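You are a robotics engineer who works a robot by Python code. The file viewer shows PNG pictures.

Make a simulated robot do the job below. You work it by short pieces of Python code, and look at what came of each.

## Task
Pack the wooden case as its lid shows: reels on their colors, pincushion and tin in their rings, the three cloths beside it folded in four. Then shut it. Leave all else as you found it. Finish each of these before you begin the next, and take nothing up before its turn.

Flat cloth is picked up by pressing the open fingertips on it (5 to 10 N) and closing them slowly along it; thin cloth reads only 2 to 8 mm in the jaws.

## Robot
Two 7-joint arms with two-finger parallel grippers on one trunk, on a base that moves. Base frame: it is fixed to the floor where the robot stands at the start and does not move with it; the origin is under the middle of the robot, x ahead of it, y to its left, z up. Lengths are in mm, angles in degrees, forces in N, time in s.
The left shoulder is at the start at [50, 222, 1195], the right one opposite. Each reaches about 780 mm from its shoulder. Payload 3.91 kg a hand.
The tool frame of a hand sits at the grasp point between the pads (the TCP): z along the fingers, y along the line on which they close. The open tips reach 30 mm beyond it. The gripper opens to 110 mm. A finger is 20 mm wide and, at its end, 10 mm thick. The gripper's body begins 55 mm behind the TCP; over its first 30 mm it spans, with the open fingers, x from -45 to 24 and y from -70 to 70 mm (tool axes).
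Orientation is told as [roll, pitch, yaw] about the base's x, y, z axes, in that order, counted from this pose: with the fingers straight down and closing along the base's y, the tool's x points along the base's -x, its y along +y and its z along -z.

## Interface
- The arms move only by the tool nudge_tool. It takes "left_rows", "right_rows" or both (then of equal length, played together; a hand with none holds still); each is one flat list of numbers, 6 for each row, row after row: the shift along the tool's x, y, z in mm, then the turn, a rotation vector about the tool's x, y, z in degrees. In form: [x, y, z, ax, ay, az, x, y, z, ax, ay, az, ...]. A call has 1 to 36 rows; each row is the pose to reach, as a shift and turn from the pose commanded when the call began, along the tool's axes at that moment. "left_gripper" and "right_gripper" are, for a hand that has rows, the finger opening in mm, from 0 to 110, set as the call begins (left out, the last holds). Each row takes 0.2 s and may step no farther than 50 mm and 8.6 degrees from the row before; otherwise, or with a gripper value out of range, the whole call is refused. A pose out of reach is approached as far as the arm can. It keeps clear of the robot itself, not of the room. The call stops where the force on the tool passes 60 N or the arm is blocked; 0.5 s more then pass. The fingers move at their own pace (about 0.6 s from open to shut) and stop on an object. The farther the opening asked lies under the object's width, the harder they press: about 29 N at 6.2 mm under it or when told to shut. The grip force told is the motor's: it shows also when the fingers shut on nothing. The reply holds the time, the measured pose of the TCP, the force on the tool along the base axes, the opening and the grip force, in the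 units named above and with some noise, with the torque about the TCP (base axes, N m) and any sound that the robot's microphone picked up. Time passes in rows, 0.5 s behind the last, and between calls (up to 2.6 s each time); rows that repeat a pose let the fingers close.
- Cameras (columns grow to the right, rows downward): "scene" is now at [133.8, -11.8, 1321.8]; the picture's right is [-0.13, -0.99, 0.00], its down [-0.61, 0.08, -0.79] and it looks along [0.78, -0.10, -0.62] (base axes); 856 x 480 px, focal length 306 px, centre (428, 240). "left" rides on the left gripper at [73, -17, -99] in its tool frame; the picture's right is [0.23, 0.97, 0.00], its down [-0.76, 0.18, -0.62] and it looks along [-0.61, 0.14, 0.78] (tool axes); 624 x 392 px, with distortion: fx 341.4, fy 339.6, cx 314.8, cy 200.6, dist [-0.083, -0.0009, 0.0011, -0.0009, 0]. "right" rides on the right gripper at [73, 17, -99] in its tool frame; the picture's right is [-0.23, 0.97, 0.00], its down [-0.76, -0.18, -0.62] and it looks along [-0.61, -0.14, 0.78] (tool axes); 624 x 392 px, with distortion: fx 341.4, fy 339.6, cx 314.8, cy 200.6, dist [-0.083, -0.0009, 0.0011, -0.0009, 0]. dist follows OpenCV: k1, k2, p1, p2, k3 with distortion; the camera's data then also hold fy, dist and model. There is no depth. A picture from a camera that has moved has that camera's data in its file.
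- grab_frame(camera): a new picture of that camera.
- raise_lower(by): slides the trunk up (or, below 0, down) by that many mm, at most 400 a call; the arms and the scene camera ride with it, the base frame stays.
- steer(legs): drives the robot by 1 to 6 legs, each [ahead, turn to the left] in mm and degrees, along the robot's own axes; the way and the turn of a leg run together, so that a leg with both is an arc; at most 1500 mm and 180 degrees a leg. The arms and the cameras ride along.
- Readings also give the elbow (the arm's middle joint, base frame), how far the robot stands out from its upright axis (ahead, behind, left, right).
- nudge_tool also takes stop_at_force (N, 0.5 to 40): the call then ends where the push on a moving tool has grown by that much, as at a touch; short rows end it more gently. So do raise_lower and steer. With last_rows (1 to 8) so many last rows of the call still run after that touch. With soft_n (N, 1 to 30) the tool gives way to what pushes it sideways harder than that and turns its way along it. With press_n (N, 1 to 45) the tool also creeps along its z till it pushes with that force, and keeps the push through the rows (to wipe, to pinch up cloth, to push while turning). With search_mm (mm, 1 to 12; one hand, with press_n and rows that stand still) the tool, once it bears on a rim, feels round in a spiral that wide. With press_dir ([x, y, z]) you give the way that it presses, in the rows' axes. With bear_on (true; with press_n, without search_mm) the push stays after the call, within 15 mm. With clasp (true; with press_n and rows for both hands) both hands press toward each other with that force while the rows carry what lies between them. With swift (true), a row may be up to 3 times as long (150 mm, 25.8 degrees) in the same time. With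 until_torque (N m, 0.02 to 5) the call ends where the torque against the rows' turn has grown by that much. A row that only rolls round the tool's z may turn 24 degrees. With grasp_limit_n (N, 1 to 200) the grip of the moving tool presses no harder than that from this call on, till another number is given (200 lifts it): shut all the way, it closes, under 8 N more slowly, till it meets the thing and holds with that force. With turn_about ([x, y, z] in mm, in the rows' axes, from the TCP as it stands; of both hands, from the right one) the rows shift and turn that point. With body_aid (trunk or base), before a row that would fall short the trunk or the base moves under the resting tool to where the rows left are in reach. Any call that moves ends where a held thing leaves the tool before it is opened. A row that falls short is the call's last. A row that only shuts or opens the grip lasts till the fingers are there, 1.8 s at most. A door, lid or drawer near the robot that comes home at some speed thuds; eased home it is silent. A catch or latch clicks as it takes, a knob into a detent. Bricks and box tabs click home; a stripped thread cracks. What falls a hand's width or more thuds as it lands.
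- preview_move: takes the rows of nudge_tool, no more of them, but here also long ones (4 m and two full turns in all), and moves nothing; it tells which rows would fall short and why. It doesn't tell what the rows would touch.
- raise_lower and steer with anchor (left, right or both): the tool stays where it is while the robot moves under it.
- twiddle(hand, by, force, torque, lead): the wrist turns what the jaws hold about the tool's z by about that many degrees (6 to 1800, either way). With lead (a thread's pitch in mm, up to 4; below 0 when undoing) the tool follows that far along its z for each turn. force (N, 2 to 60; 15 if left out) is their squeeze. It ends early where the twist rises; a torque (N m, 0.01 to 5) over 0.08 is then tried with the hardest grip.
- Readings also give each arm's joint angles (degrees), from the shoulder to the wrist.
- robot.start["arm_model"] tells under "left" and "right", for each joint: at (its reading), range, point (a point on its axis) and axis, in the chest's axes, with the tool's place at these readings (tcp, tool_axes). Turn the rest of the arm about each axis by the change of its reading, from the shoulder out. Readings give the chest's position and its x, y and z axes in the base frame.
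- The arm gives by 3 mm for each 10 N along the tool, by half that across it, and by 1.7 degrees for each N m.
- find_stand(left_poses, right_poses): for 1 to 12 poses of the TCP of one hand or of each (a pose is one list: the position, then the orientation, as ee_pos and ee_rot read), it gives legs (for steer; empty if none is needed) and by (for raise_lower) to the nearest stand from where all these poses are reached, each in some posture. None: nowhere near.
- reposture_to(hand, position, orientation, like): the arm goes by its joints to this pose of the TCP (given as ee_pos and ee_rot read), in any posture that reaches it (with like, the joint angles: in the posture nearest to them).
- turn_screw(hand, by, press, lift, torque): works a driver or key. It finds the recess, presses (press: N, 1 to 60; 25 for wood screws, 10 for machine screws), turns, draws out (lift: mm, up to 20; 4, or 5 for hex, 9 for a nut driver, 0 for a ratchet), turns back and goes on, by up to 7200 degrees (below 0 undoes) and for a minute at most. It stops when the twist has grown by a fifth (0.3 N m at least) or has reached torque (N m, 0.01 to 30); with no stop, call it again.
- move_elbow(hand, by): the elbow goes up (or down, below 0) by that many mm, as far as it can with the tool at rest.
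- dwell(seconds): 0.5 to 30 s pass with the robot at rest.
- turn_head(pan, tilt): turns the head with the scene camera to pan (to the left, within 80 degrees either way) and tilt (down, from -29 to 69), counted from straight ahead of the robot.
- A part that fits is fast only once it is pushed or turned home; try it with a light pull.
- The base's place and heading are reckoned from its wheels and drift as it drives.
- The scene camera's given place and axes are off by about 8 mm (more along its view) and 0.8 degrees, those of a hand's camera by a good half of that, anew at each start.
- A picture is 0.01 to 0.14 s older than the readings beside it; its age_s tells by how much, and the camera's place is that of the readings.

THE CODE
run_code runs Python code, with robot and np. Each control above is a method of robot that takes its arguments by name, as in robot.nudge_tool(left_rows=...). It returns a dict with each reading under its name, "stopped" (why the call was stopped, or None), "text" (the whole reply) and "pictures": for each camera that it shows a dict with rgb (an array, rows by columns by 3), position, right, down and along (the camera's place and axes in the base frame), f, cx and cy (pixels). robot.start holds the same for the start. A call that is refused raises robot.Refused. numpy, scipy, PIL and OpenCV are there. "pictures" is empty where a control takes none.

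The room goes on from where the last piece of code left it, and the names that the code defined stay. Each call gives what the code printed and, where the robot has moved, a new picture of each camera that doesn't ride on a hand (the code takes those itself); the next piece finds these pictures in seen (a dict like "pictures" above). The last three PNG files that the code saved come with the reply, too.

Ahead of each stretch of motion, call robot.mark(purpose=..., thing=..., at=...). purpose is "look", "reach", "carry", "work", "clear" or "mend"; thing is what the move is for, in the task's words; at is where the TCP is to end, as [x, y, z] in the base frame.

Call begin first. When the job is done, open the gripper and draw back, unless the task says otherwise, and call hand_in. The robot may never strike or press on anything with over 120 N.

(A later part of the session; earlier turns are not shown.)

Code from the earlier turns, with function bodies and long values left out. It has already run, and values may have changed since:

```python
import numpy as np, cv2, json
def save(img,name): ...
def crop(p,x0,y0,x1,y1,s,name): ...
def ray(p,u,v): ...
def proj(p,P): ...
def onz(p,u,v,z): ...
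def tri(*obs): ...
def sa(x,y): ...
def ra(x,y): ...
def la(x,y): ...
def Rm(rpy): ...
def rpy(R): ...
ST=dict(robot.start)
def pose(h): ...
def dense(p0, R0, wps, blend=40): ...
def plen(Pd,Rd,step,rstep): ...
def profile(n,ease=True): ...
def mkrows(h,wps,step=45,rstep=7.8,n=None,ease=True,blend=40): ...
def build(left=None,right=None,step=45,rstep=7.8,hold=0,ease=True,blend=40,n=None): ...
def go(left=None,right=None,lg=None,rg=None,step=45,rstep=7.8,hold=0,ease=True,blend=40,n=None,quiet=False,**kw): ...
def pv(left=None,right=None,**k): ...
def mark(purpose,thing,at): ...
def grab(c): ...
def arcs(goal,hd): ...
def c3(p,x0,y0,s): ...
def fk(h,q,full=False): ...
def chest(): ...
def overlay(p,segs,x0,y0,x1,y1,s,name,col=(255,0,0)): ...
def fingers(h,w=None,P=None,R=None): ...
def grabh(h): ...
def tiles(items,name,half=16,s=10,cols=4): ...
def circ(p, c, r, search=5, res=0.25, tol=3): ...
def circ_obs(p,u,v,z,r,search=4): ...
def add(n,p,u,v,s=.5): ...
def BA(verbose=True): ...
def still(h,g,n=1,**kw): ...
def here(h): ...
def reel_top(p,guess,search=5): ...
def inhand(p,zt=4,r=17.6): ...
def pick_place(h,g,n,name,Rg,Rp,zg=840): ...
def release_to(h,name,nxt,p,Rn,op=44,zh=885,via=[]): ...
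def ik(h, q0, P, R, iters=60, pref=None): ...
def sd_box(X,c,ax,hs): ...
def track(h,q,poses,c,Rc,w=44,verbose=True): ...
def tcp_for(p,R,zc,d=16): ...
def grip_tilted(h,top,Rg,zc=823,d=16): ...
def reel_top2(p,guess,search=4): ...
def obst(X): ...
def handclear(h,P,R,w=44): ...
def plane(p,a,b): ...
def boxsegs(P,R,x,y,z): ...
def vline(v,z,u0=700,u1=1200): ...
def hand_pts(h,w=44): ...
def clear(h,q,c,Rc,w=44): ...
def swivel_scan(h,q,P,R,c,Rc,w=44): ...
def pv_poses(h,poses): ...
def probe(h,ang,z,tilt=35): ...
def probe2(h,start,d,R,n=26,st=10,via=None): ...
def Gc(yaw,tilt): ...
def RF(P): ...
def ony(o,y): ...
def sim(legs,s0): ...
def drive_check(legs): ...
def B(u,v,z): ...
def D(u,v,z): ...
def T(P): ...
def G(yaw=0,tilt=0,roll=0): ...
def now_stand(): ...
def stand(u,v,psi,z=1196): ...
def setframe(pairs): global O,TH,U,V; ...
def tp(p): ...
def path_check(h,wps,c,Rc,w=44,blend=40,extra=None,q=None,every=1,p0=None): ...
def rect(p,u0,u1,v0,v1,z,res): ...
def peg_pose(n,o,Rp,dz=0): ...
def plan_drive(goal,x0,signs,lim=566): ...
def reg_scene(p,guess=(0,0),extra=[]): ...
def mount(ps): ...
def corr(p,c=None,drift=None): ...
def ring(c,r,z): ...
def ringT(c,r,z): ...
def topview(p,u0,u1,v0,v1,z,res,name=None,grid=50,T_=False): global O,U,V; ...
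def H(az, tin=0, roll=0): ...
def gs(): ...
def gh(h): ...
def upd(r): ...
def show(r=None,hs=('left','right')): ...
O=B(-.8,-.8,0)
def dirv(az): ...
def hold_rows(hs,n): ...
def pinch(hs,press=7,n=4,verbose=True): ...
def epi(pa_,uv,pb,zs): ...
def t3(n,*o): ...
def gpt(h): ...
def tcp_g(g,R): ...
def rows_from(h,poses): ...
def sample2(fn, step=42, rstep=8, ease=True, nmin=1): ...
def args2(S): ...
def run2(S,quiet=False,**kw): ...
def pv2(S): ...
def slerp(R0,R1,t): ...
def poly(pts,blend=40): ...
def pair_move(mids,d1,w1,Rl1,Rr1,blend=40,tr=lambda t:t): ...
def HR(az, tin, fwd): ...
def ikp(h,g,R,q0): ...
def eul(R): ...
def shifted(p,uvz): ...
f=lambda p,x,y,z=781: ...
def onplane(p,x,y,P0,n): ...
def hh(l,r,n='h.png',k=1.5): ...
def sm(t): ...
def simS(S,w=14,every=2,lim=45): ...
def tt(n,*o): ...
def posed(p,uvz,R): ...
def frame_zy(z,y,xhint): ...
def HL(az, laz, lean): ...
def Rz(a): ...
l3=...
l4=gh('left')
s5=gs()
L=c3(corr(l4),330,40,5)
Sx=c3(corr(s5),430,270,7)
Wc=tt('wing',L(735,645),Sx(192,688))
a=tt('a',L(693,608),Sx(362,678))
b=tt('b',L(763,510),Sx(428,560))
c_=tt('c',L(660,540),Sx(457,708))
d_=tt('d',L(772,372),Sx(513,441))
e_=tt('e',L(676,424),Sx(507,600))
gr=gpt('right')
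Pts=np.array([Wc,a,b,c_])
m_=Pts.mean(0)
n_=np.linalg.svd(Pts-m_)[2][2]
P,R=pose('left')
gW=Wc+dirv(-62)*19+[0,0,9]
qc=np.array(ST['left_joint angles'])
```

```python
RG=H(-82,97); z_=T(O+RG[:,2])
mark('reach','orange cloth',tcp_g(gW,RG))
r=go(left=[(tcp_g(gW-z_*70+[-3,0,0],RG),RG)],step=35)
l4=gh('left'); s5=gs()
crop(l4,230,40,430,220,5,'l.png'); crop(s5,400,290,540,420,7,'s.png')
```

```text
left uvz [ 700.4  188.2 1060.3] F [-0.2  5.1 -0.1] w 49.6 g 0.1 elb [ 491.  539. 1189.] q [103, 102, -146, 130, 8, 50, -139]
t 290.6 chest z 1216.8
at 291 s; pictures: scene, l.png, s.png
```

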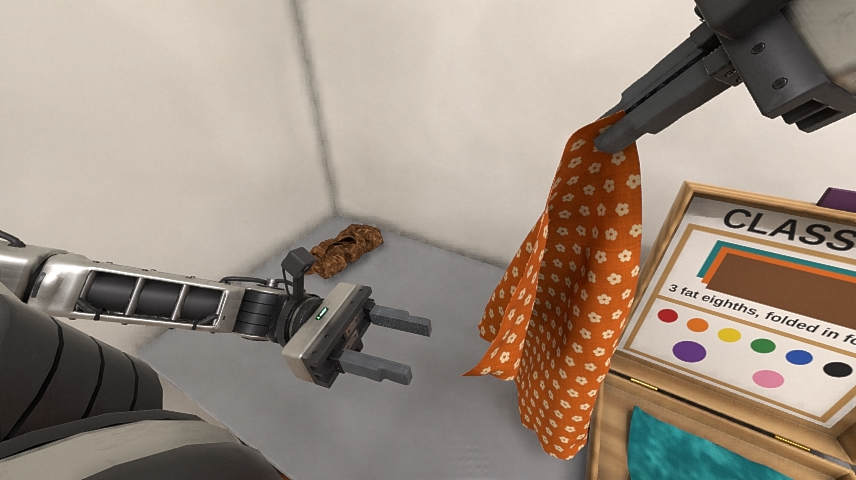

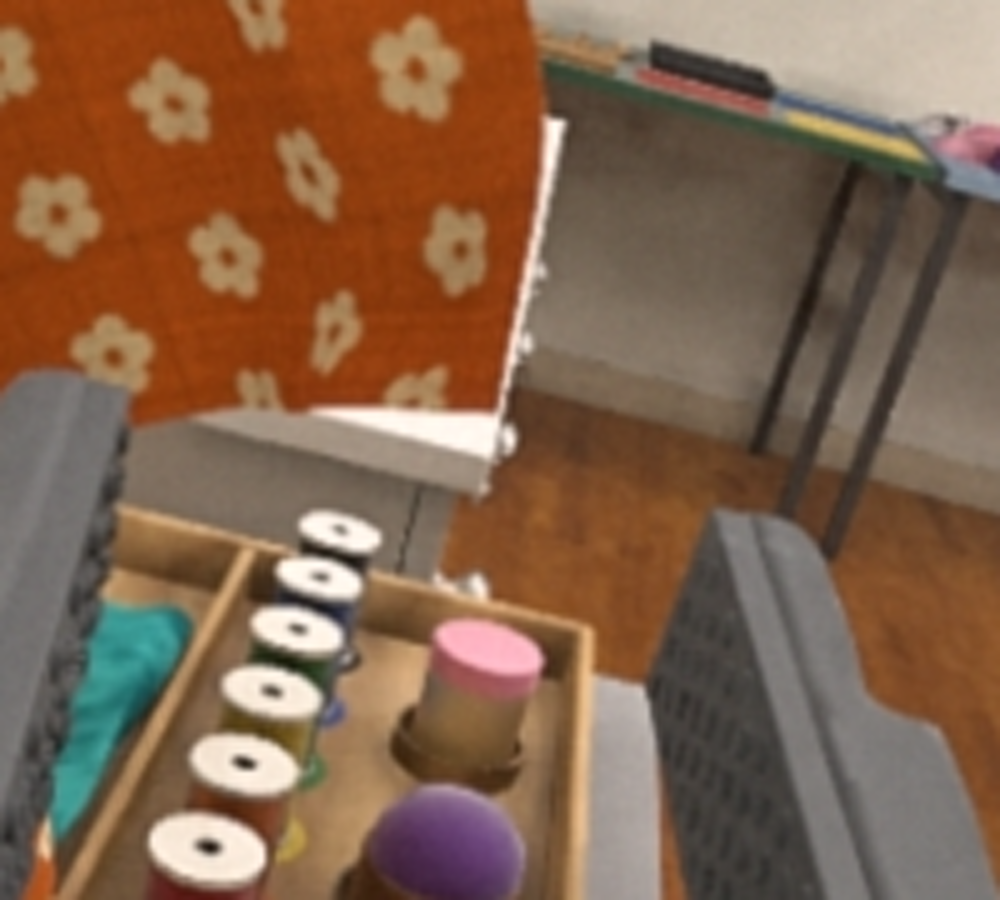

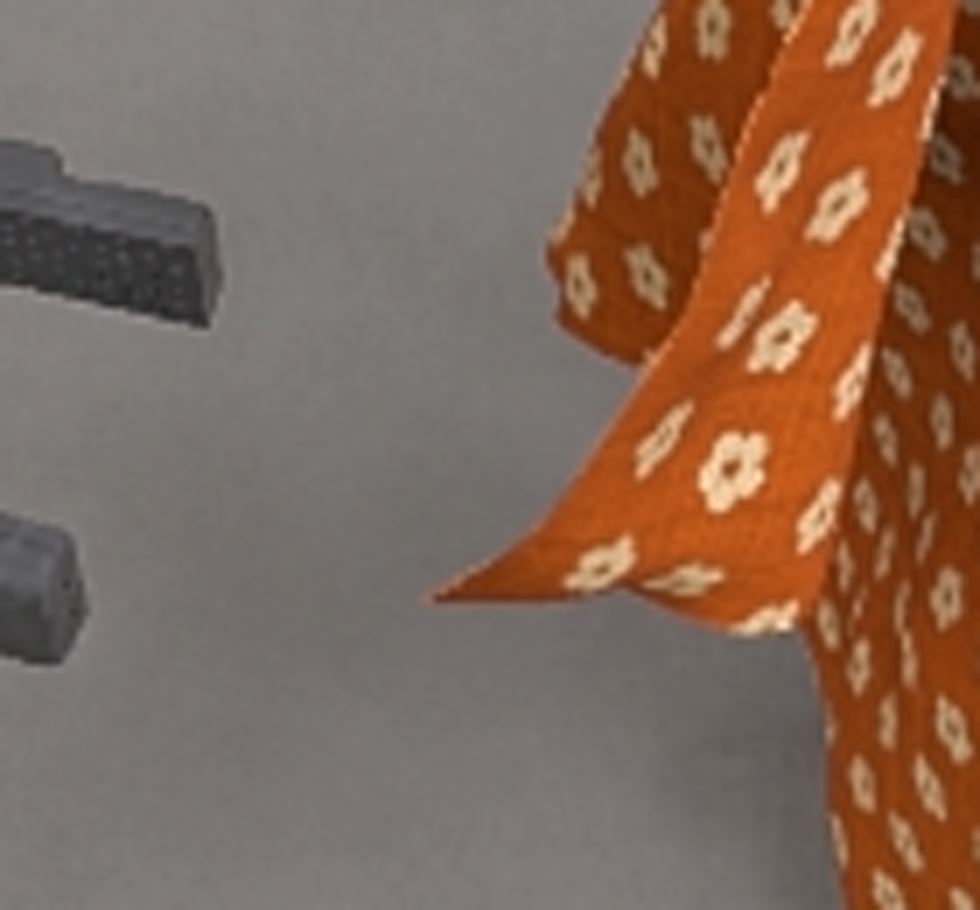

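```python
L=c3(corr(l4),230,40,5); Sx=c3(corr(s5),400,290,7)
Wc=tt('wing',L(497,412),Sx(425,600))
P,R=pose('left'); print((R.T@(B(*Wc)-P)).round(1))
Lp=[(418,392),(455,250),(335,332),(260,392),(417,68),(308,173),(226,256)]; Sp=[(600,565),(663,438),(733,468),(685,578),(742,313),(782,336),(818,513),(770,618)]
for a in Lp:
    for b in Sp:
        X,e=tri(L(*a),Sx(*b))
        if e[0]<2.5: print(a,b,(R.T@(X-P)).round(1),e)
```

```text
wing [ 700.4  110.8 1062.9] [0.5, 0.5]
[-6.9 11.4 76.3]
(455, 250) (600, 565) [ 2.   5.  99.8] [0.3, 0.3]
(455, 250) (685, 578) [ -0.6   4.4 110.4] [2.3, 2.3]
(335, 332) (600, 565) [-11.9  -5.8  98.3] [1.3, 1.3]
(335, 332) (685, 578) [-15.4  -6.9 109.5] [0.7, 0.7]
(335, 332) (770, 618) [-20.3  -6.7 121.5] [1.0, 1.0]
(260, 392) (600, 565) [-21.8 -12.9  97.1] [2.0, 2.0]
(260, 392) (685, 578) [-26.  -14.5 108.7] [0.0, 0.0]
(260, 392) (770, 618) [-31.7 -14.7 121.1] [0.3, 0.3]
(417, 68) (663, 438) [ 20.3  -3.9 106.6] [0.4, 0.4]
(417, 68) (733, 468) [ 17.9  -3.3 115.9] [0.5, 0.5]
(417, 68) (818, 513) [ 14.7  -2.3 127.2] [0.0, 0.0]
(308, 173) (663, 438) [  5.8 -14.1 105. ] [0.5, 0.5]
(308, 173) (733, 468) [  2.6 -14.1 114.8] [0.6, 0.6]
(308, 173) (818, 513) [ -1.7 -13.6 126.8] [0.1, 0.1]
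(226, 256) (663, 438) [ -6.  -22.3 103.6] [0.8, 0.8]
(226, 256) (733, 468) [ -9.9 -22.6 113.8] [0.8, 0.8]
(226, 256) (818, 513) [-15.1 -22.6 126.3] [0.4, 0.4]
at 291 s; pictures: none, as the robot has not moved
```

```python
Pg=P+R@np.array([-5,4,76.])
r=pv(left=[(Pg,R)])
if 'every row' in r['text']:
    r=go(left=[(Pg,R)],step=28,quiet=True)
    l3=gh('left')
    r=upd(robot.nudge_tool(left_rows=[0.]*12,left_gripper=0.,grasp_limit_n=15)); show(r)
    l4=gh('left'); hh(l3,l4); s4=gs(); crop(s4,400,290,540,420,7,'s.png')
```

```text
every row is in reach
left uvz [ 706.9  112.1 1064.9] F [-0.8  5.7 -1.8] w 1.6 g 14.6 elb [ 595.  524. 1202.] q [89, 81, -137, 136, 38, 39, -168]
right uvz [ 804.5   39.3 1295.6] F [ 1.2  0.1 -0.9] w 1.9 g 14.4 elb [ 729. -270. 1242.] q [92, 9, -45, 99, -92, 98, 132]
t 294.7 chest z 1217.8
at 295 s; pictures: scene, h.png, s.png
```

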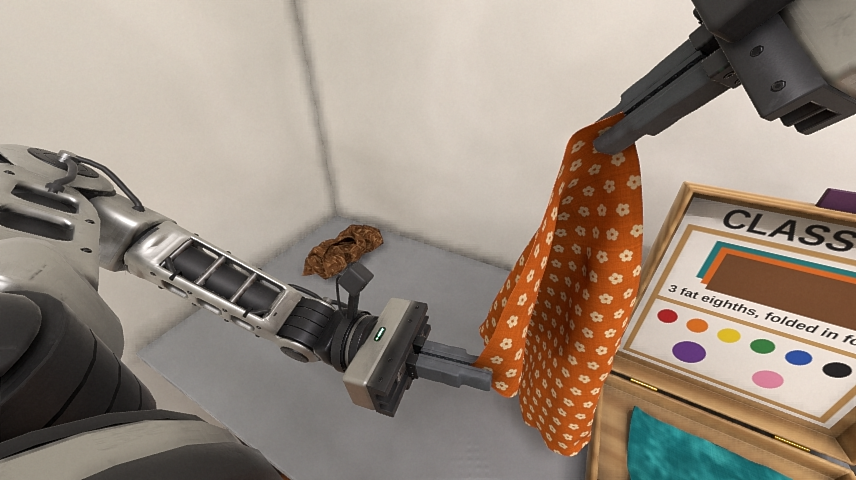

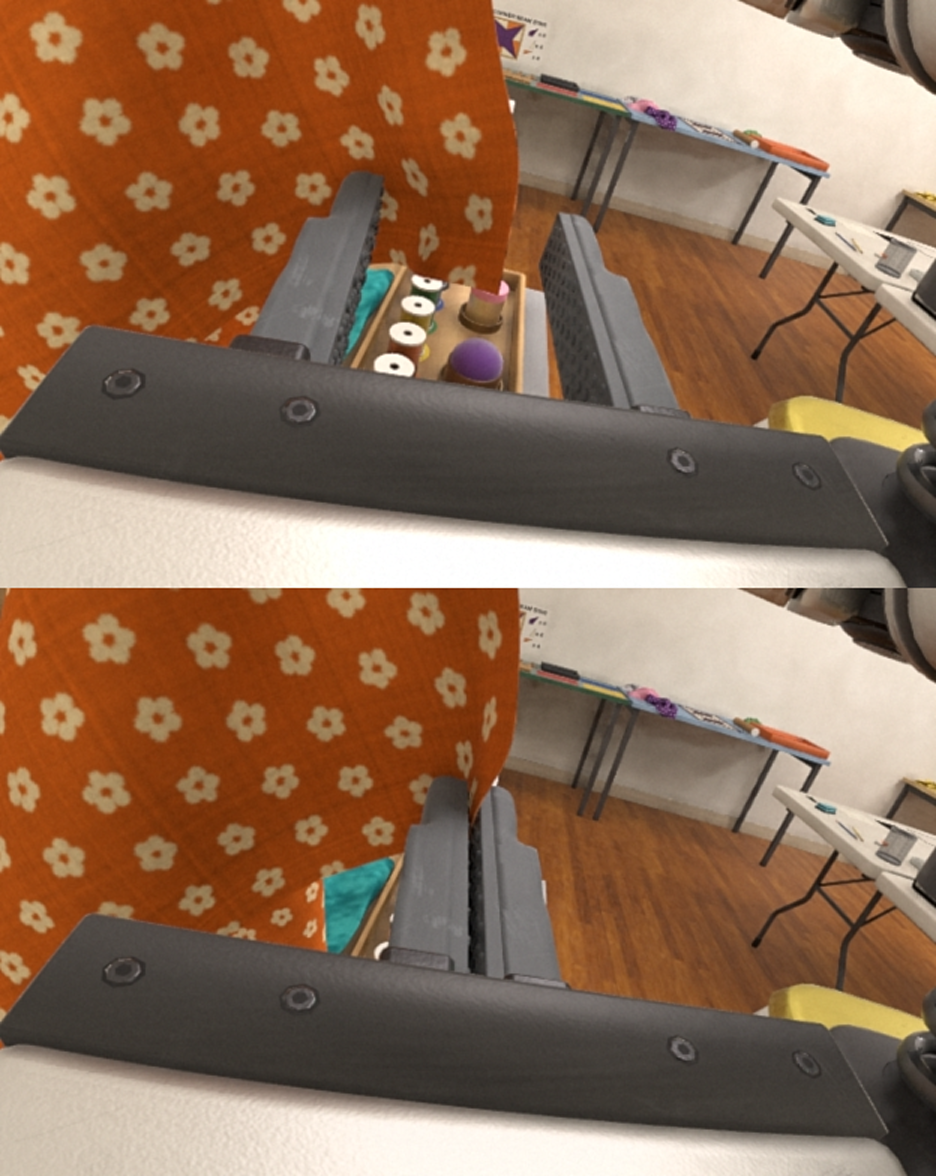

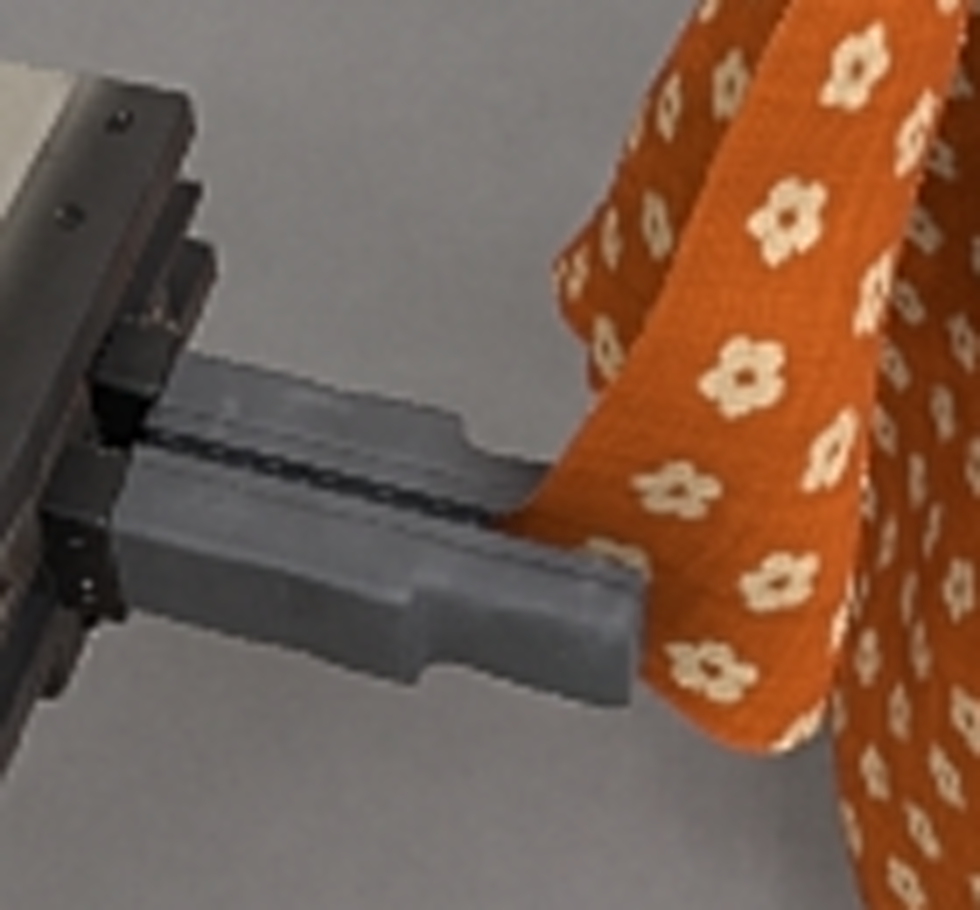

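```python
print(np.linalg.norm(gpt('left')-gpt('right')))
AL=8.
def F(a,b,z): return np.array([705,119,0.])+(a-705)*dirv(AL)+(b-119)*dirv(AL+90)+[0,0,z]
E2=dirv(AL+90)
Rl_h=HL(AL-90,AL-90,42); Rr_h=HL(-56,AL+80,42)
fn=pair_move([F(770,100,1262)],E2,220,Rl_h,Rr_h)
S=sample2(fn,step=30,rstep=6); ok=pv2(S); simS(S,every=2)
REELS=[np.array([750,v,828.]) for v in np.linspace(-108,-378,6)]
def reelclear(h,P,R,w=14):
    hp,hr=hand_pts(h,w); X=T(P+hp@R.T); return int(min((np.maximum(np.hypot(X[:,0]-k[0],X[:,1]-k[1])-19,0)**2+np.maximum(X[:,2]-845,0)**2)**.5 .__pow__(1) .__mul__(1) .__float__() if False else np.min(np.hypot(np.maximum(np.hypot(X[:,0]-k[0],X[:,1]-k[1])-19,0),np.maximum(X[:,2]-845,0))-hr) for k in REELS))
for az,laz,lean in((-56,60,22),(-56,45,20)):
    R_=HL(az,laz,lean)
    for g in(F(727,2,805),F(690,2,803)): print(g.round(),reelclear('right',tcp_g(g,R_),R_),handclear('right',tcp_g(g,R_),R_,14),ikp('right',g,R_,np.array([63,25,-108,113,-142,59,156.]))[:2])
```

```text
238.55547456784203
11 rows: every row is in reach
left 0 [708, 123, 1074] [95, 87, -138, 137, 28, 35, -156] 0.0 {}
left 2 [712, 159, 1110] [95, 104, -117, 141, -13, 34, -102] 0.03 {}
left 4 [721, 190, 1152] [92, 108, -93, 141, -28, 45, -70] 0.0 {}
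left 6 [732, 213, 1199] [94, 104, -75, 135, -35, 60, -49] 0.0 {}
left 8 [746, 227, 1248] [98, 92, -62, 126, -41, 77, -31] 0.0 {}
left 10 [755, 231, 1277] [102, 83, -58, 119, -44, 89, -23] 0.0 {}
right 0 [805, 33, 1298] [92, 10, -44, 99, -91, 99, 131] 0.0 {}
right 2 [807, 11, 1302] [90, 12, -41, 98, -88, 100, 131] 0.0 {}
right 4 [804, -5, 1299] [88, 14, -39, 98, -84, 101, 131] 0.0 {}
right 6 [799, -15, 1292] [86, 16, -38, 99, -82, 101, 132] 0.0 {}
right 8 [792, -16, 1283] [84, 17, -37, 101, -80, 100, 134] 0.0 {}
right 10 [787, -13, 1277] [82, 17, -37, 102, -79, 100, 136] 0.0 {}
[743.   6. 805.] 36 {'case': 33, 'table': 9} (array([  64.8,   24. , -108.3,  110.3, -135.3,   54.3,  149.1]), np.float64(0.0005148310037807825))
[706.   1. 803.] 37 {'case': 31, 'table': 7} (array([  62. ,   26.2, -109.7,  116.6, -142. ,   57.4,  154.3]), np.float64(6.56390331153557e-05))
[743.   6. 805.] 46 {'case': 37, 'table': 10} (array([  64.5,   21. , -108.8,  110.9, -139.7,   61.5,  153.3]), np.float64(0.00010237030261466393))
[706.   1. 803.] 48 {'case': 34, 'table': 8} (array([  61.9,   22.8, -110.5,  117.1, -145.6,   65. ,  158.1]), np.float64(0.0001937550230480559))
at 295 s; pictures: scene
```

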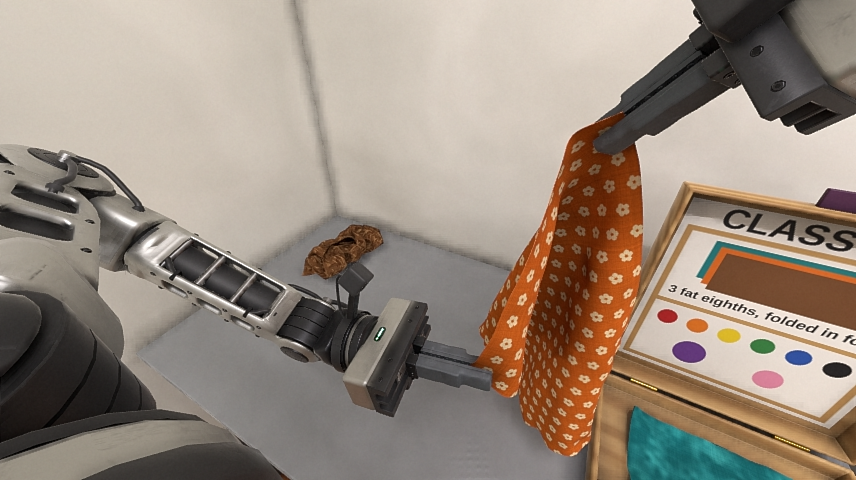

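```python
fn=pair_move([F(770,100,1262)],E2,228,Rl_h,Rr_h)
S=sample2(fn,step=30,rstep=6)
mark('work','orange cloth',S['left'][-1][0]); r=run2(S)
s4=gs(); crop(s4,330,30,780,480,2.6,'s.png')
```

```text
left uvz [ 753.7  235.8 1277. ] F [-0.8  4.  -0.9] w 1.6 g 14.8 elb [ 587.  526. 1233.] q [93, 83, -48, 119, -45, 90, -23]
right uvz [ 787.6  -17.1 1277.2] F [2.3 0.5 0.1] w 1.9 g 14.9 elb [ 711. -325. 1204.] q [84, 20, -40, 102, -76, 96, 135]
t 297.6 chest z 1217.0
at 298 s; pictures: scene, s.png
```

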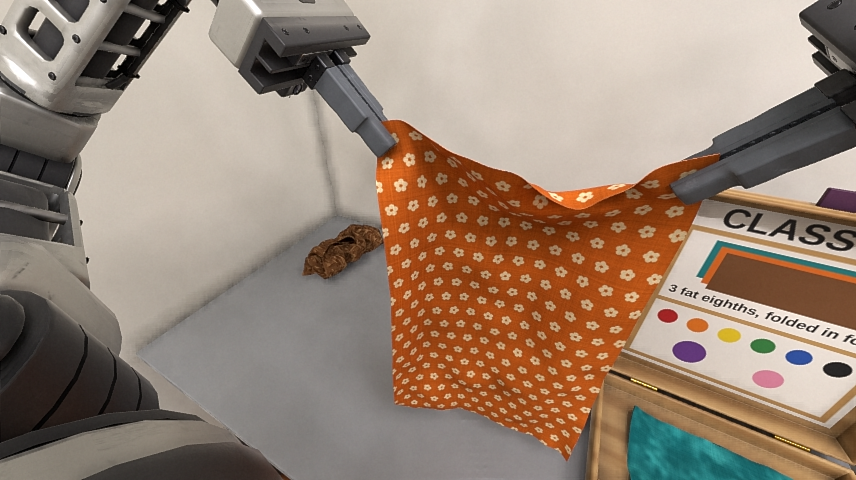

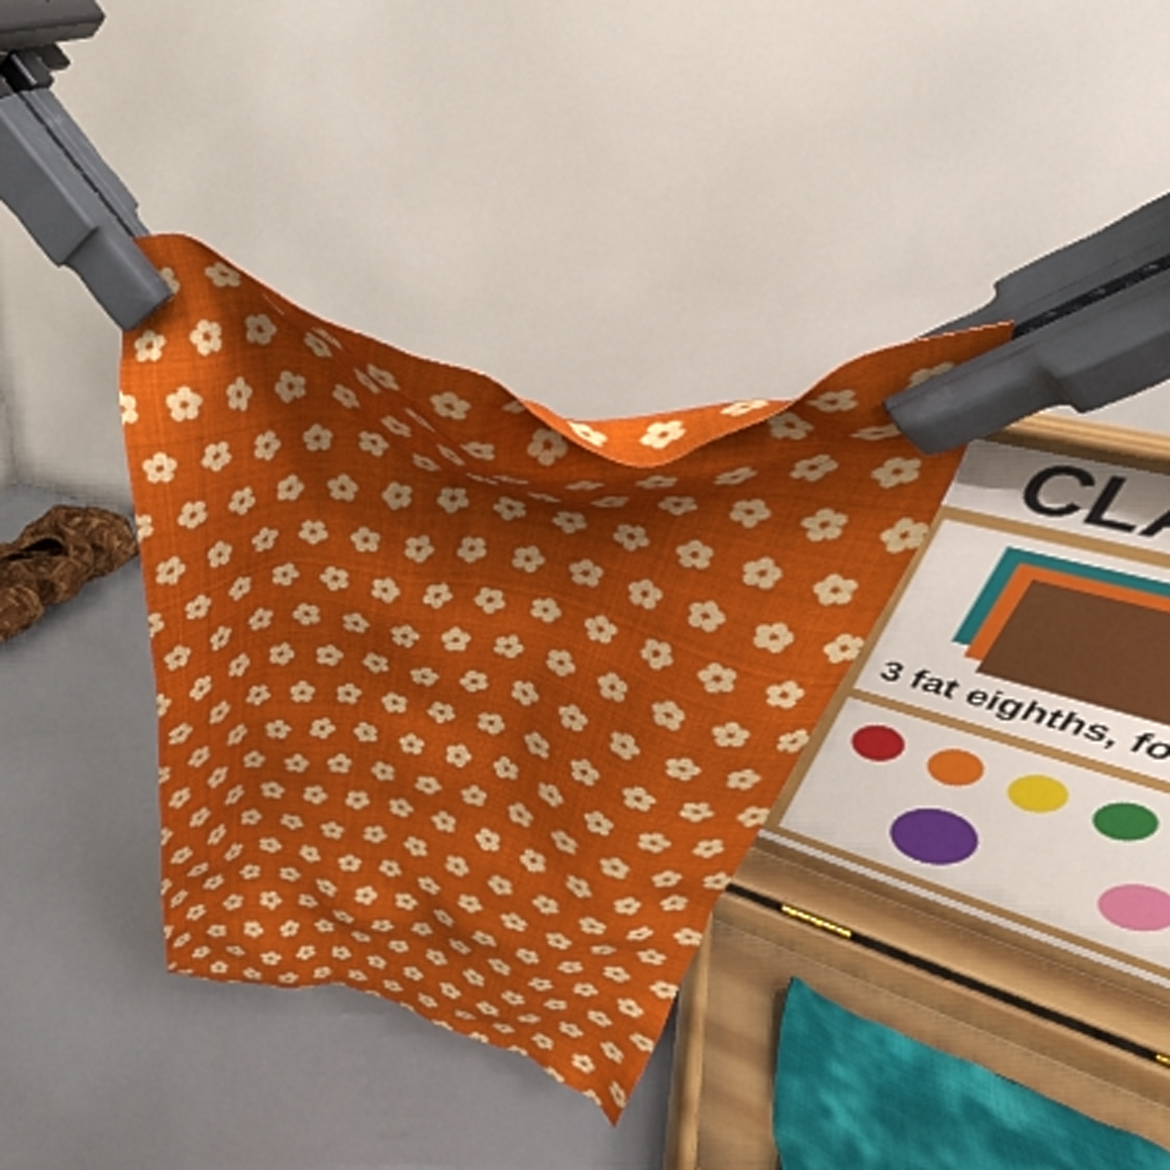

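```python
r=upd(robot.turn_head(pan=22,tilt=54))
Rl_l=HL(AL-90,AL-36,30); Rr_l=HL(-58,AL+40,31)
fn=pair_move([F(700,120,1245),F(800,125,1145),F(955,125,1030)],E2,238,Rl_l,Rr_l)
S=sample2(fn,step=32); ok=pv2(S); simS(S,every=2)
s4=gs(); crop(s4,250,120,700,420,3,'s.png')
```

```text
14 rows: every row is in reach
left 0 [738, 238, 1273] [93, 86, -47, 122, -44, 90, -22] 0.0 {}
left 2 [698, 248, 1245] [94, 97, -47, 133, -42, 87, -25] 0.0 {}
left 4 [738, 256, 1201] [89, 97, -53, 133, -54, 81, -31] 0.0 {}
left 6 [781, 263, 1160] [83, 95, -59, 132, -66, 76, -34] 0.0 {}
left 8 [827, 269, 1123] [79, 90, -63, 128, -79, 72, -35] 0.0 {}
left 10 [874, 276, 1087] [75, 83, -67, 122, -90, 68, -36] 0.0 {}
left 12 [917, 281, 1055] [73, 77, -70, 115, -100, 65, -36] 0.0 {}
left 13 [926, 282, 1047] [72, 76, -71, 114, -102, 65, -36] 0.0 {}
right 0 [772, -15, 1274] [84, 21, -41, 106, -76, 96, 138] 0.0 {}
right 2 [732, -4, 1245] [83, 22, -43, 118, -79, 93, 146] 0.0 {}
right 4 [773, 4, 1201] [79, 22, -49, 115, -88, 91, 140] 0.0 {}
right 6 [815, 12, 1160] [76, 20, -55, 110, -97, 89, 133] 0.0 {}
right 8 [862, 19, 1123] [75, 18, -59, 102, -104, 85, 127] 0.0 {}
right 10 [909, 26, 1087] [74, 14, -64, 91, -110, 81, 121] 0.0 {}
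right 12 [952, 33, 1054] [74, 9, -67, 80, -114, 76, 115] 0.0 {}
right 13 [961, 34, 1047] [74, 8, -67, 77, -115, 75, 114] 0.0 {'lid': (44, 109)}
at 301 s; pictures: scene, s.png
```

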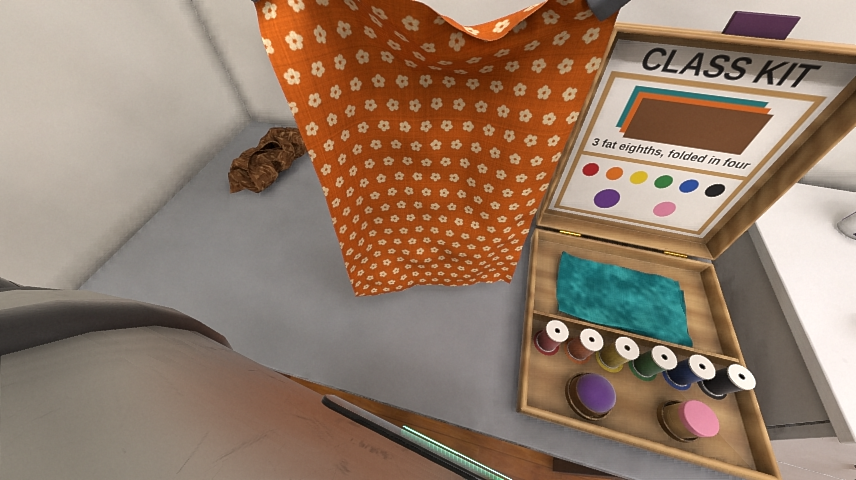

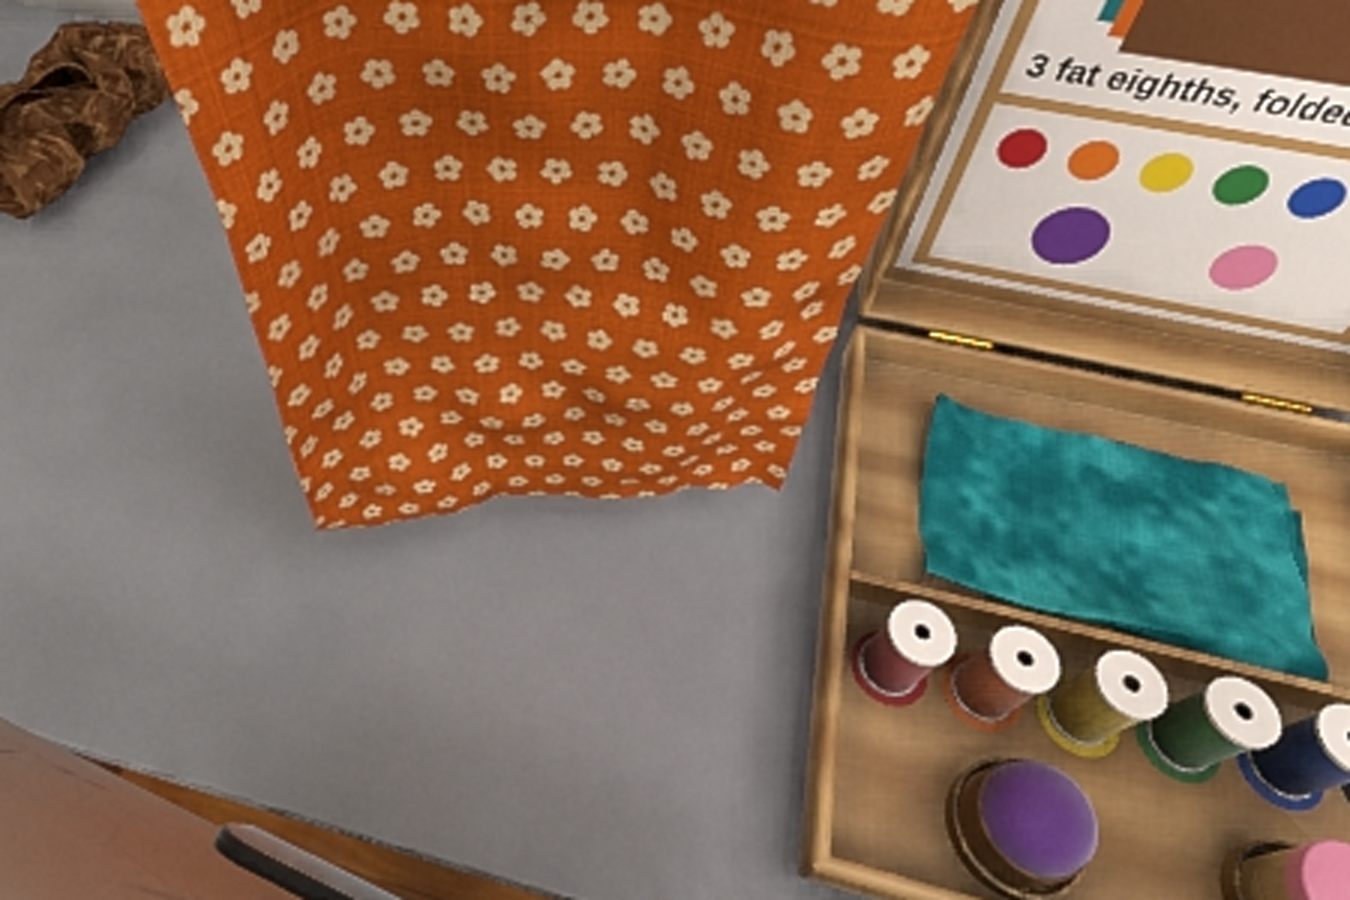

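```python
s5=gs(); crop(s5,250,120,700,420,2,'s.png')
def orange_mask(p):
    im=p['rgb'].astype(int); return (im[...,0]-im[...,2]>95)&(im[...,0]-im[...,1]>62)
print(ST['time'])
```

```text
301.0
at 301 s; pictures: s.png
```

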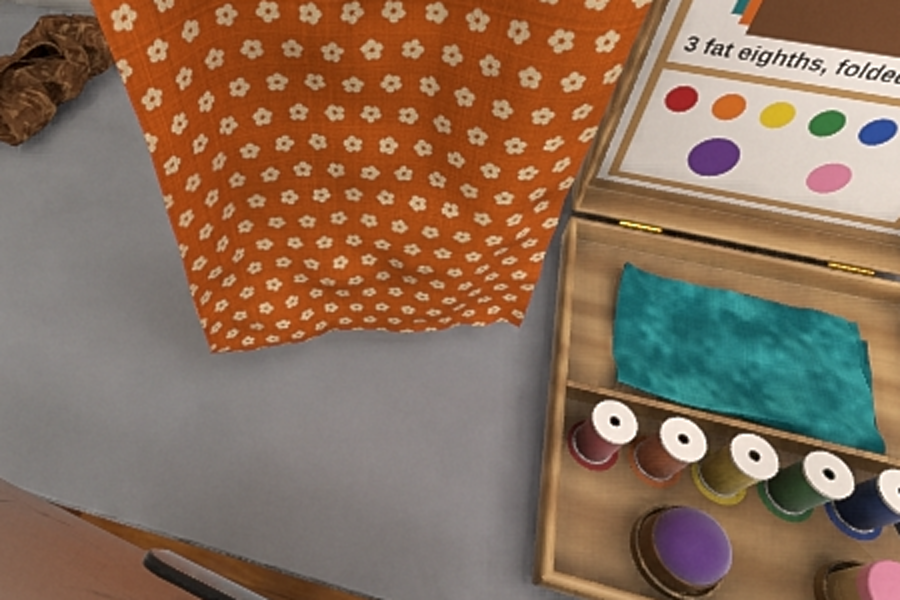

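```python
sp=corr(s5); Sx=c3(sp,250,120,2)
def Finv(X): X=np.array(X,float); d=X-np.array([705,119,0]); return np.array([705+d@dirv(AL),119+d@dirv(AL+90),X[2]])
for z in(820,835,850):
    a=Finv(T(onz(*Sx(212,352),z))); b=Finv(T(onz(*Sx(520,326),z))); m=Finv(T(onz(*Sx(360,331),z))); print(z,a.round(),m.round(),b.round(),np.linalg.norm(a-b).round())
print(Finv(gpt('left')),Finv(gpt('right')))
l4=gh('left'); r4=gh('right'); hh(l4,r4)
```

```text
820 [744. 221. 820.] [782.  93. 820.] [805. -53. 820.] 280.0
835 [738. 216. 835.] [774.  92. 835.] [797. -49. 835.] 272.0
850 [731. 212. 850.] [766.  91. 850.] [789. -46. 850.] 264.0
[ 769.7  214.3 1262. ] [ 770.4  -14.  1262.5]
at 301 s; pictures: h.png
```

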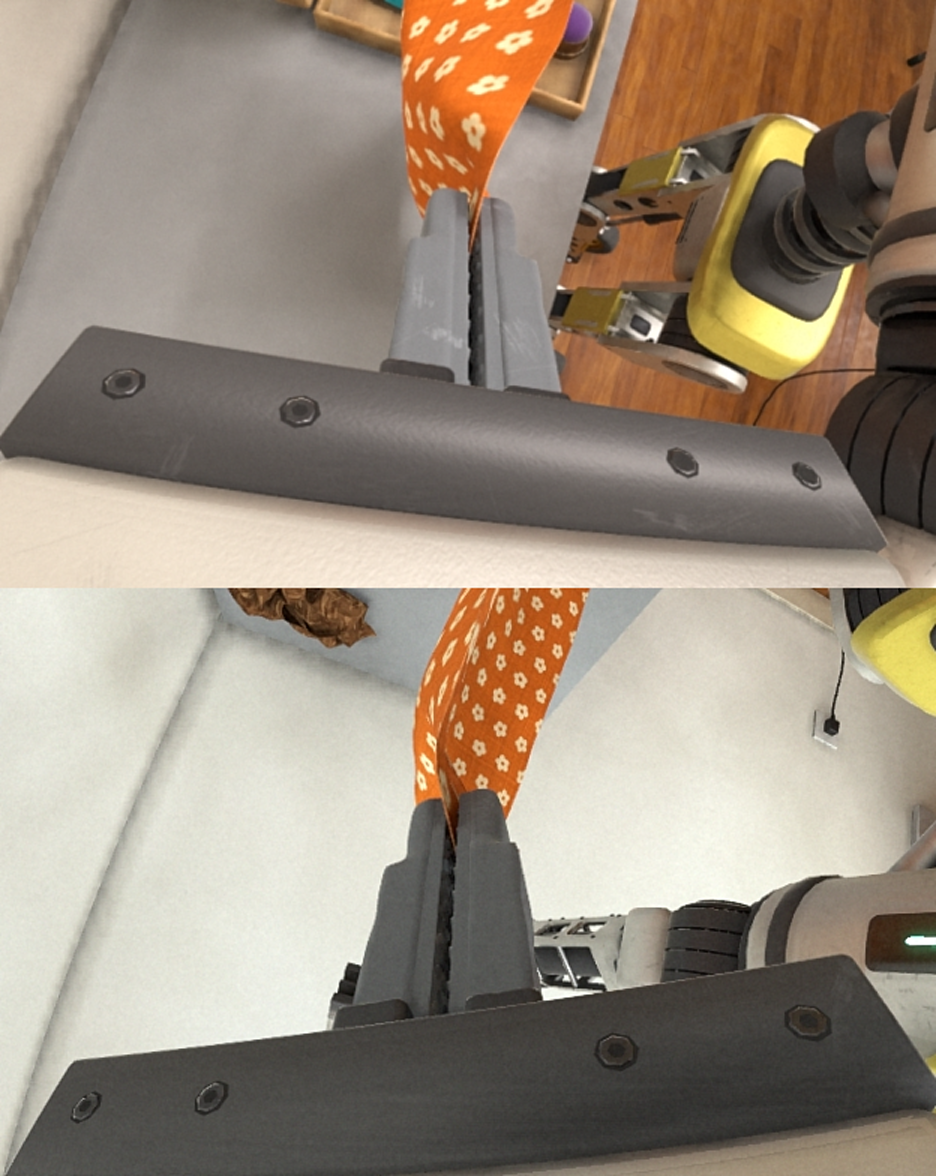

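```python
fn=pair_move([F(688,122,1240),F(715,126,1195),F(805,126,1125),F(965,126,1012)],E2,238,Rl_l,Rr_l,blend=30)
S=sample2(fn,step=30); ok=pv2(S); simS(S,every=4)
if ok:
    mark('work','orange cloth',S['left'][-1][0]); r=run2(S)
    s4=gs(); topview(corr(s4),580,1000,-100,340,780,0.5,'top.png',grid=50)
```

```text
16 rows: every row is in reach
left 0 [738, 237, 1273] [93, 86, -47, 122, -44, 89, -22] 0.0 {}
left 4 [700, 253, 1208] [92, 103, -52, 138, -47, 82, -31] 0.0 {}
left 8 [790, 266, 1135] [82, 95, -63, 133, -72, 72, -35] 0.0 {}
left 12 [884, 278, 1067] [74, 82, -70, 120, -94, 65, -36] 0.0 {}
left 15 [936, 285, 1029] [71, 75, -73, 111, -103, 62, -37] 0.0 {}
right 0 [772, -15, 1273] [84, 21, -41, 106, -76, 96, 138] 0.0 {}
right 4 [734, 2, 1208] [79, 23, -47, 122, -85, 92, 146] 0.0 {}
right 8 [825, 15, 1135] [74, 20, -57, 109, -101, 87, 132] 0.0 {}
right 12 [919, 29, 1067] [73, 13, -65, 89, -112, 78, 119] 0.0 {}
right 15 [971, 37, 1029] [73, 7, -68, 73, -116, 72, 112] 0.0 {'lid': (32, 96)}
left uvz [ 936.3  284.4 1028.9] F [ 0.2  1.6 -2.4] w 1.6 g 14.5 elb [ 628.  509. 1191.] q [71, 75, -73, 111, -103, 62, -38]
right uvz [ 969.9   36.3 1028.2] F [ 0.3  0.5 -0.4] w 1.9 g 14.1 elb [ 722. -252. 1135.] q [72, 7, -68, 74, -116, 72, 112]
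t 304.6 chest z 1217.5
at 305 s; pictures: scene, top.png
```

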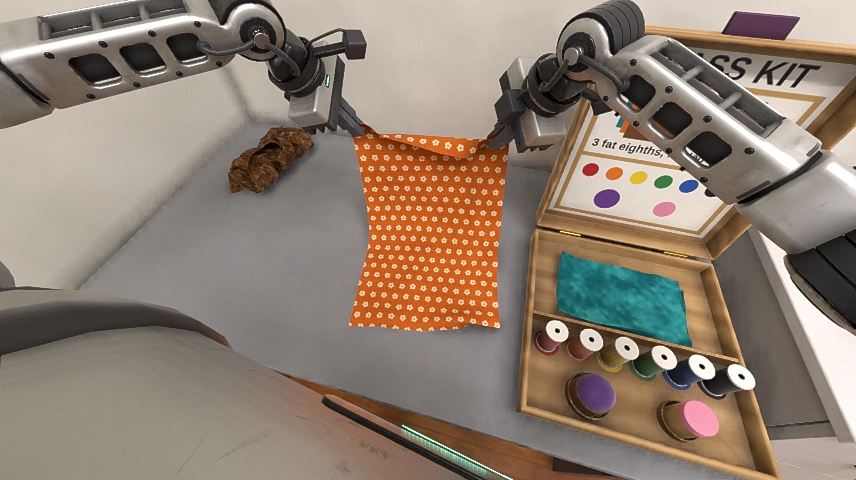

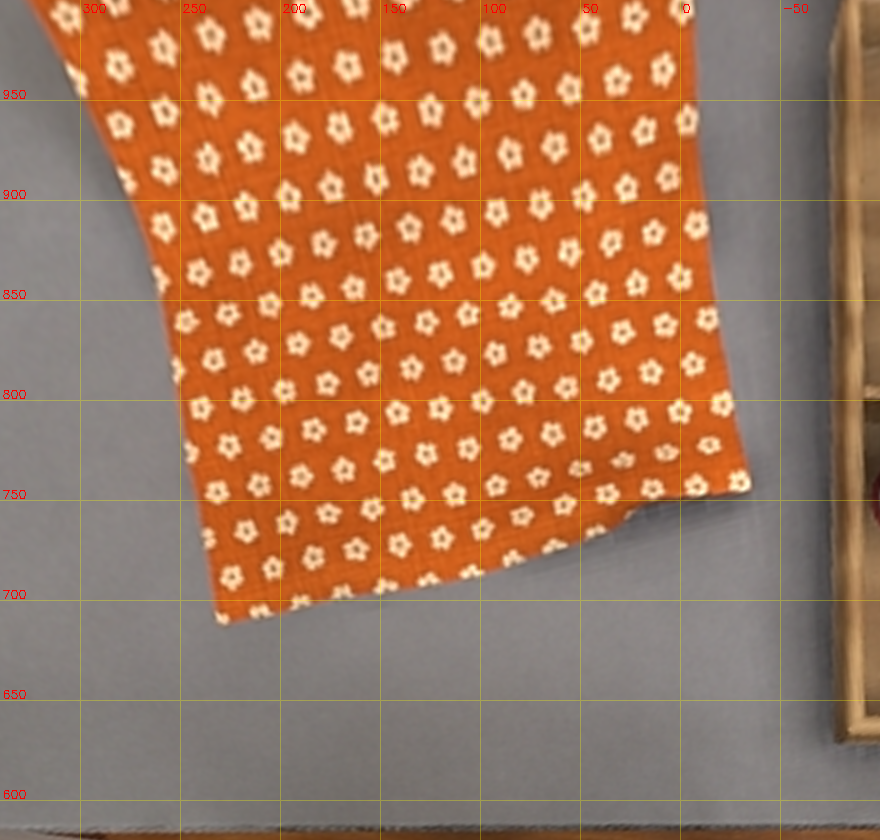

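```python
crop(s4,335,105,525,200,7,'s.png'); crop(s4,420,290,520,345,10,'s2.png')
l4=gh('left'); r4=gh('right'); hh(l4,r4)
```

```text
at 305 s; pictures: s.png, s2.png, h.png
```

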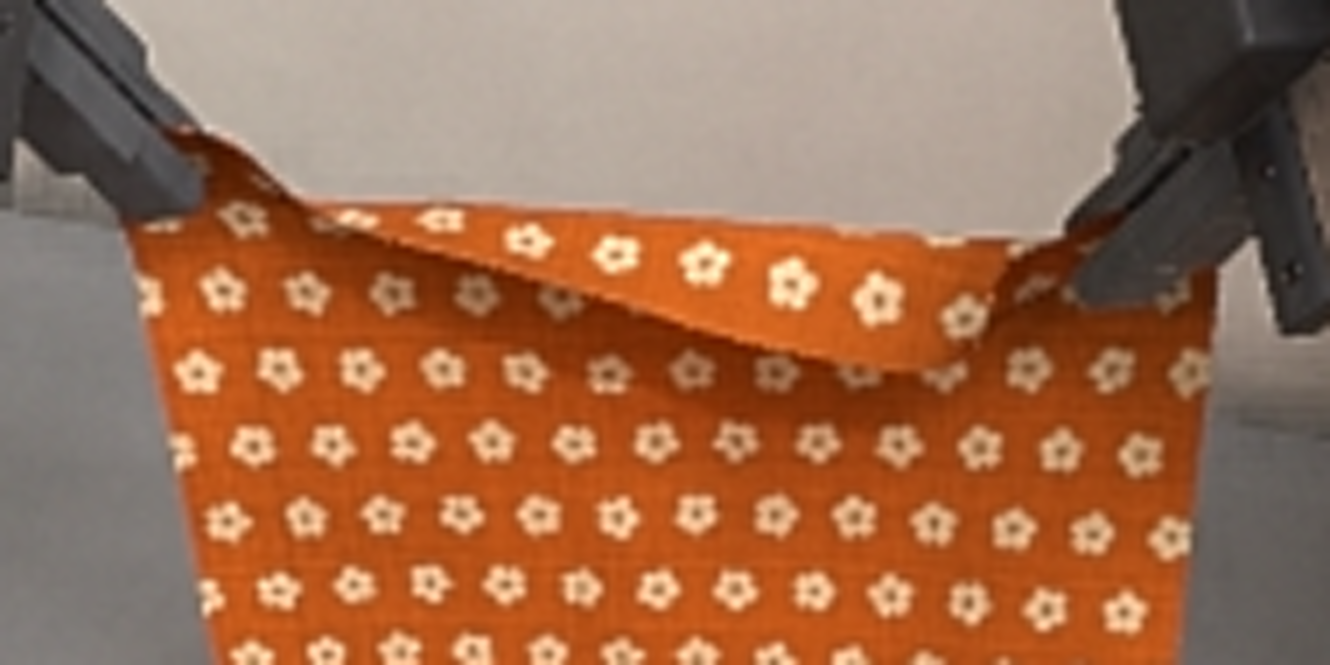

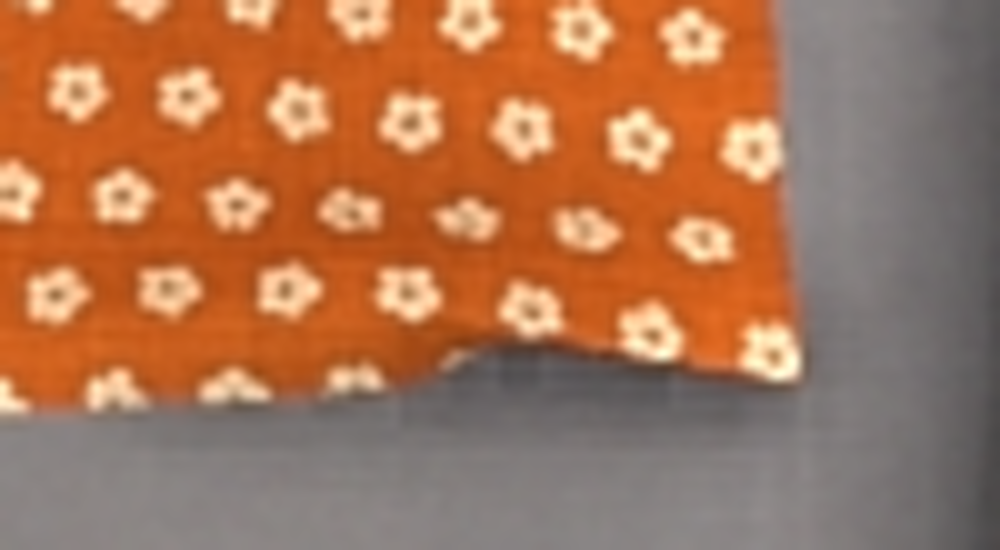

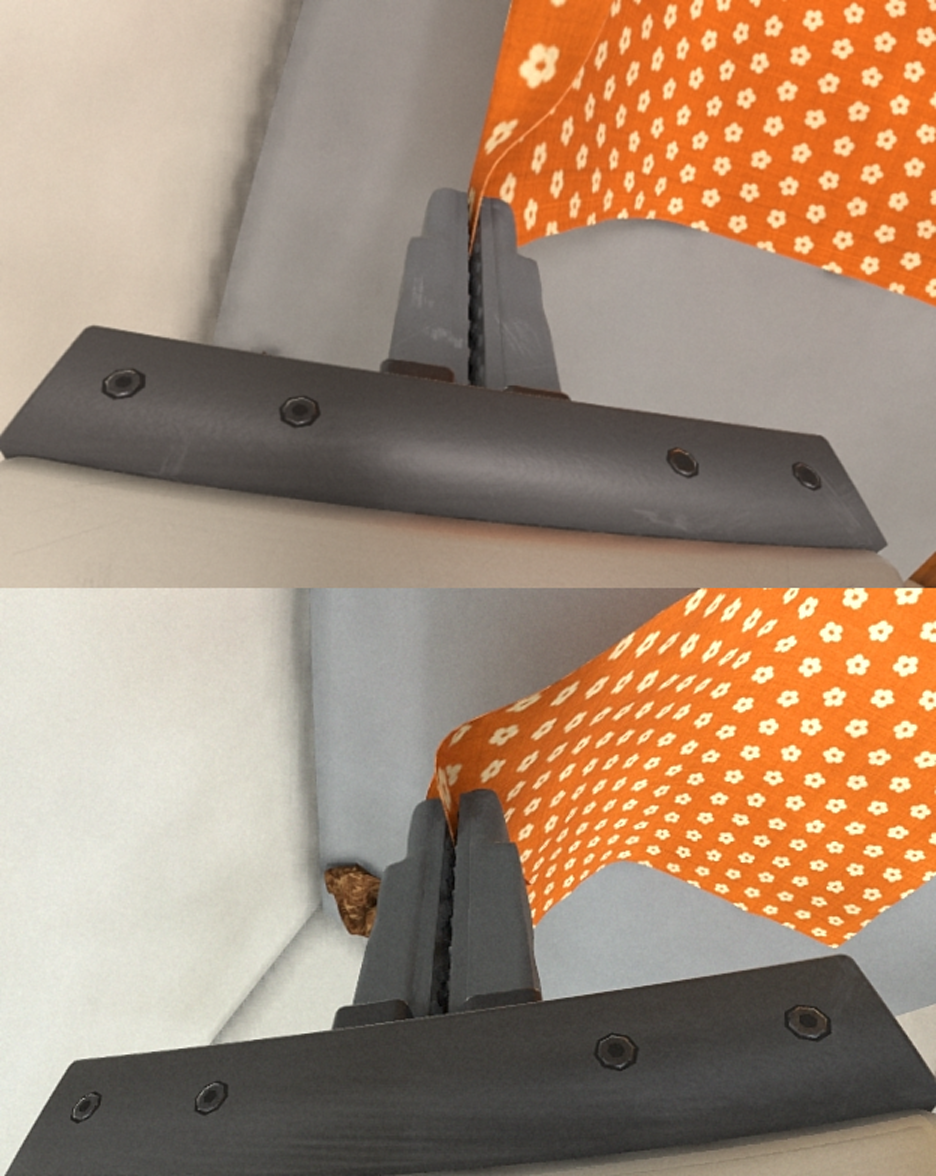

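```python
AL=11.; E2=dirv(AL+90)
Rl_l=HL(AL-90,AL-45,30); Rr_l=HL(-42,AL+60,36)
fn=pair_move([(988,163,1048)],E2,243,Rl_l,Rr_l)
S=sample2(fn,step=14,rstep=4); ok=pv2(S); simS(S,every=3,lim=60)
if ok:
    mark('work','orange cloth',S['left'][-1][0]); r=run2(S)
    s4=gs(); topview(corr(s4),620,1000,-100,340,780,0.5,'top.png',grid=50); crop(s4,335,85,525,200,6,'s.png')
```

```text
6 rows: every row is in reach
left 0 [939, 285, 1033] [71, 74, -72, 110, -102, 63, -38] 0.0 {}
left 3 [951, 287, 1056] [74, 73, -70, 106, -97, 66, -40] 0.0 {}
left 5 [957, 288, 1065] [75, 72, -70, 104, -95, 67, -40] 0.0 {}
right 0 [974, 36, 1032] [73, 7, -67, 72, -113, 72, 108] 0.0 {'lid': (24, 89)}
right 3 [998, 33, 1055] [75, 3, -63, 59, -103, 72, 87] 0.0 {'lid': (-18, 56)}
right 5 [1007, 33, 1064] [77, 1, -60, 51, -99, 74, 77] 0.0 {'lid': (-36, 45)}
left uvz [ 956.3  287.8 1065.5] F [-1.8  2.2 -0.3] w 1.6 g 14.5 elb [ 641.  503. 1200.] q [77, 72, -72, 104, -95, 66, -40]
right uvz [1007.1   30.8 1065. ] F [-5.6 -3.3 -0.6] w 1.9 g 14.5 elb [ 731. -229. 1158.] q [76, 2, -61, 53, -100, 73, 80]
t 307.6 chest z 1218.1
at 308 s; pictures: scene, top.png, s.png
```

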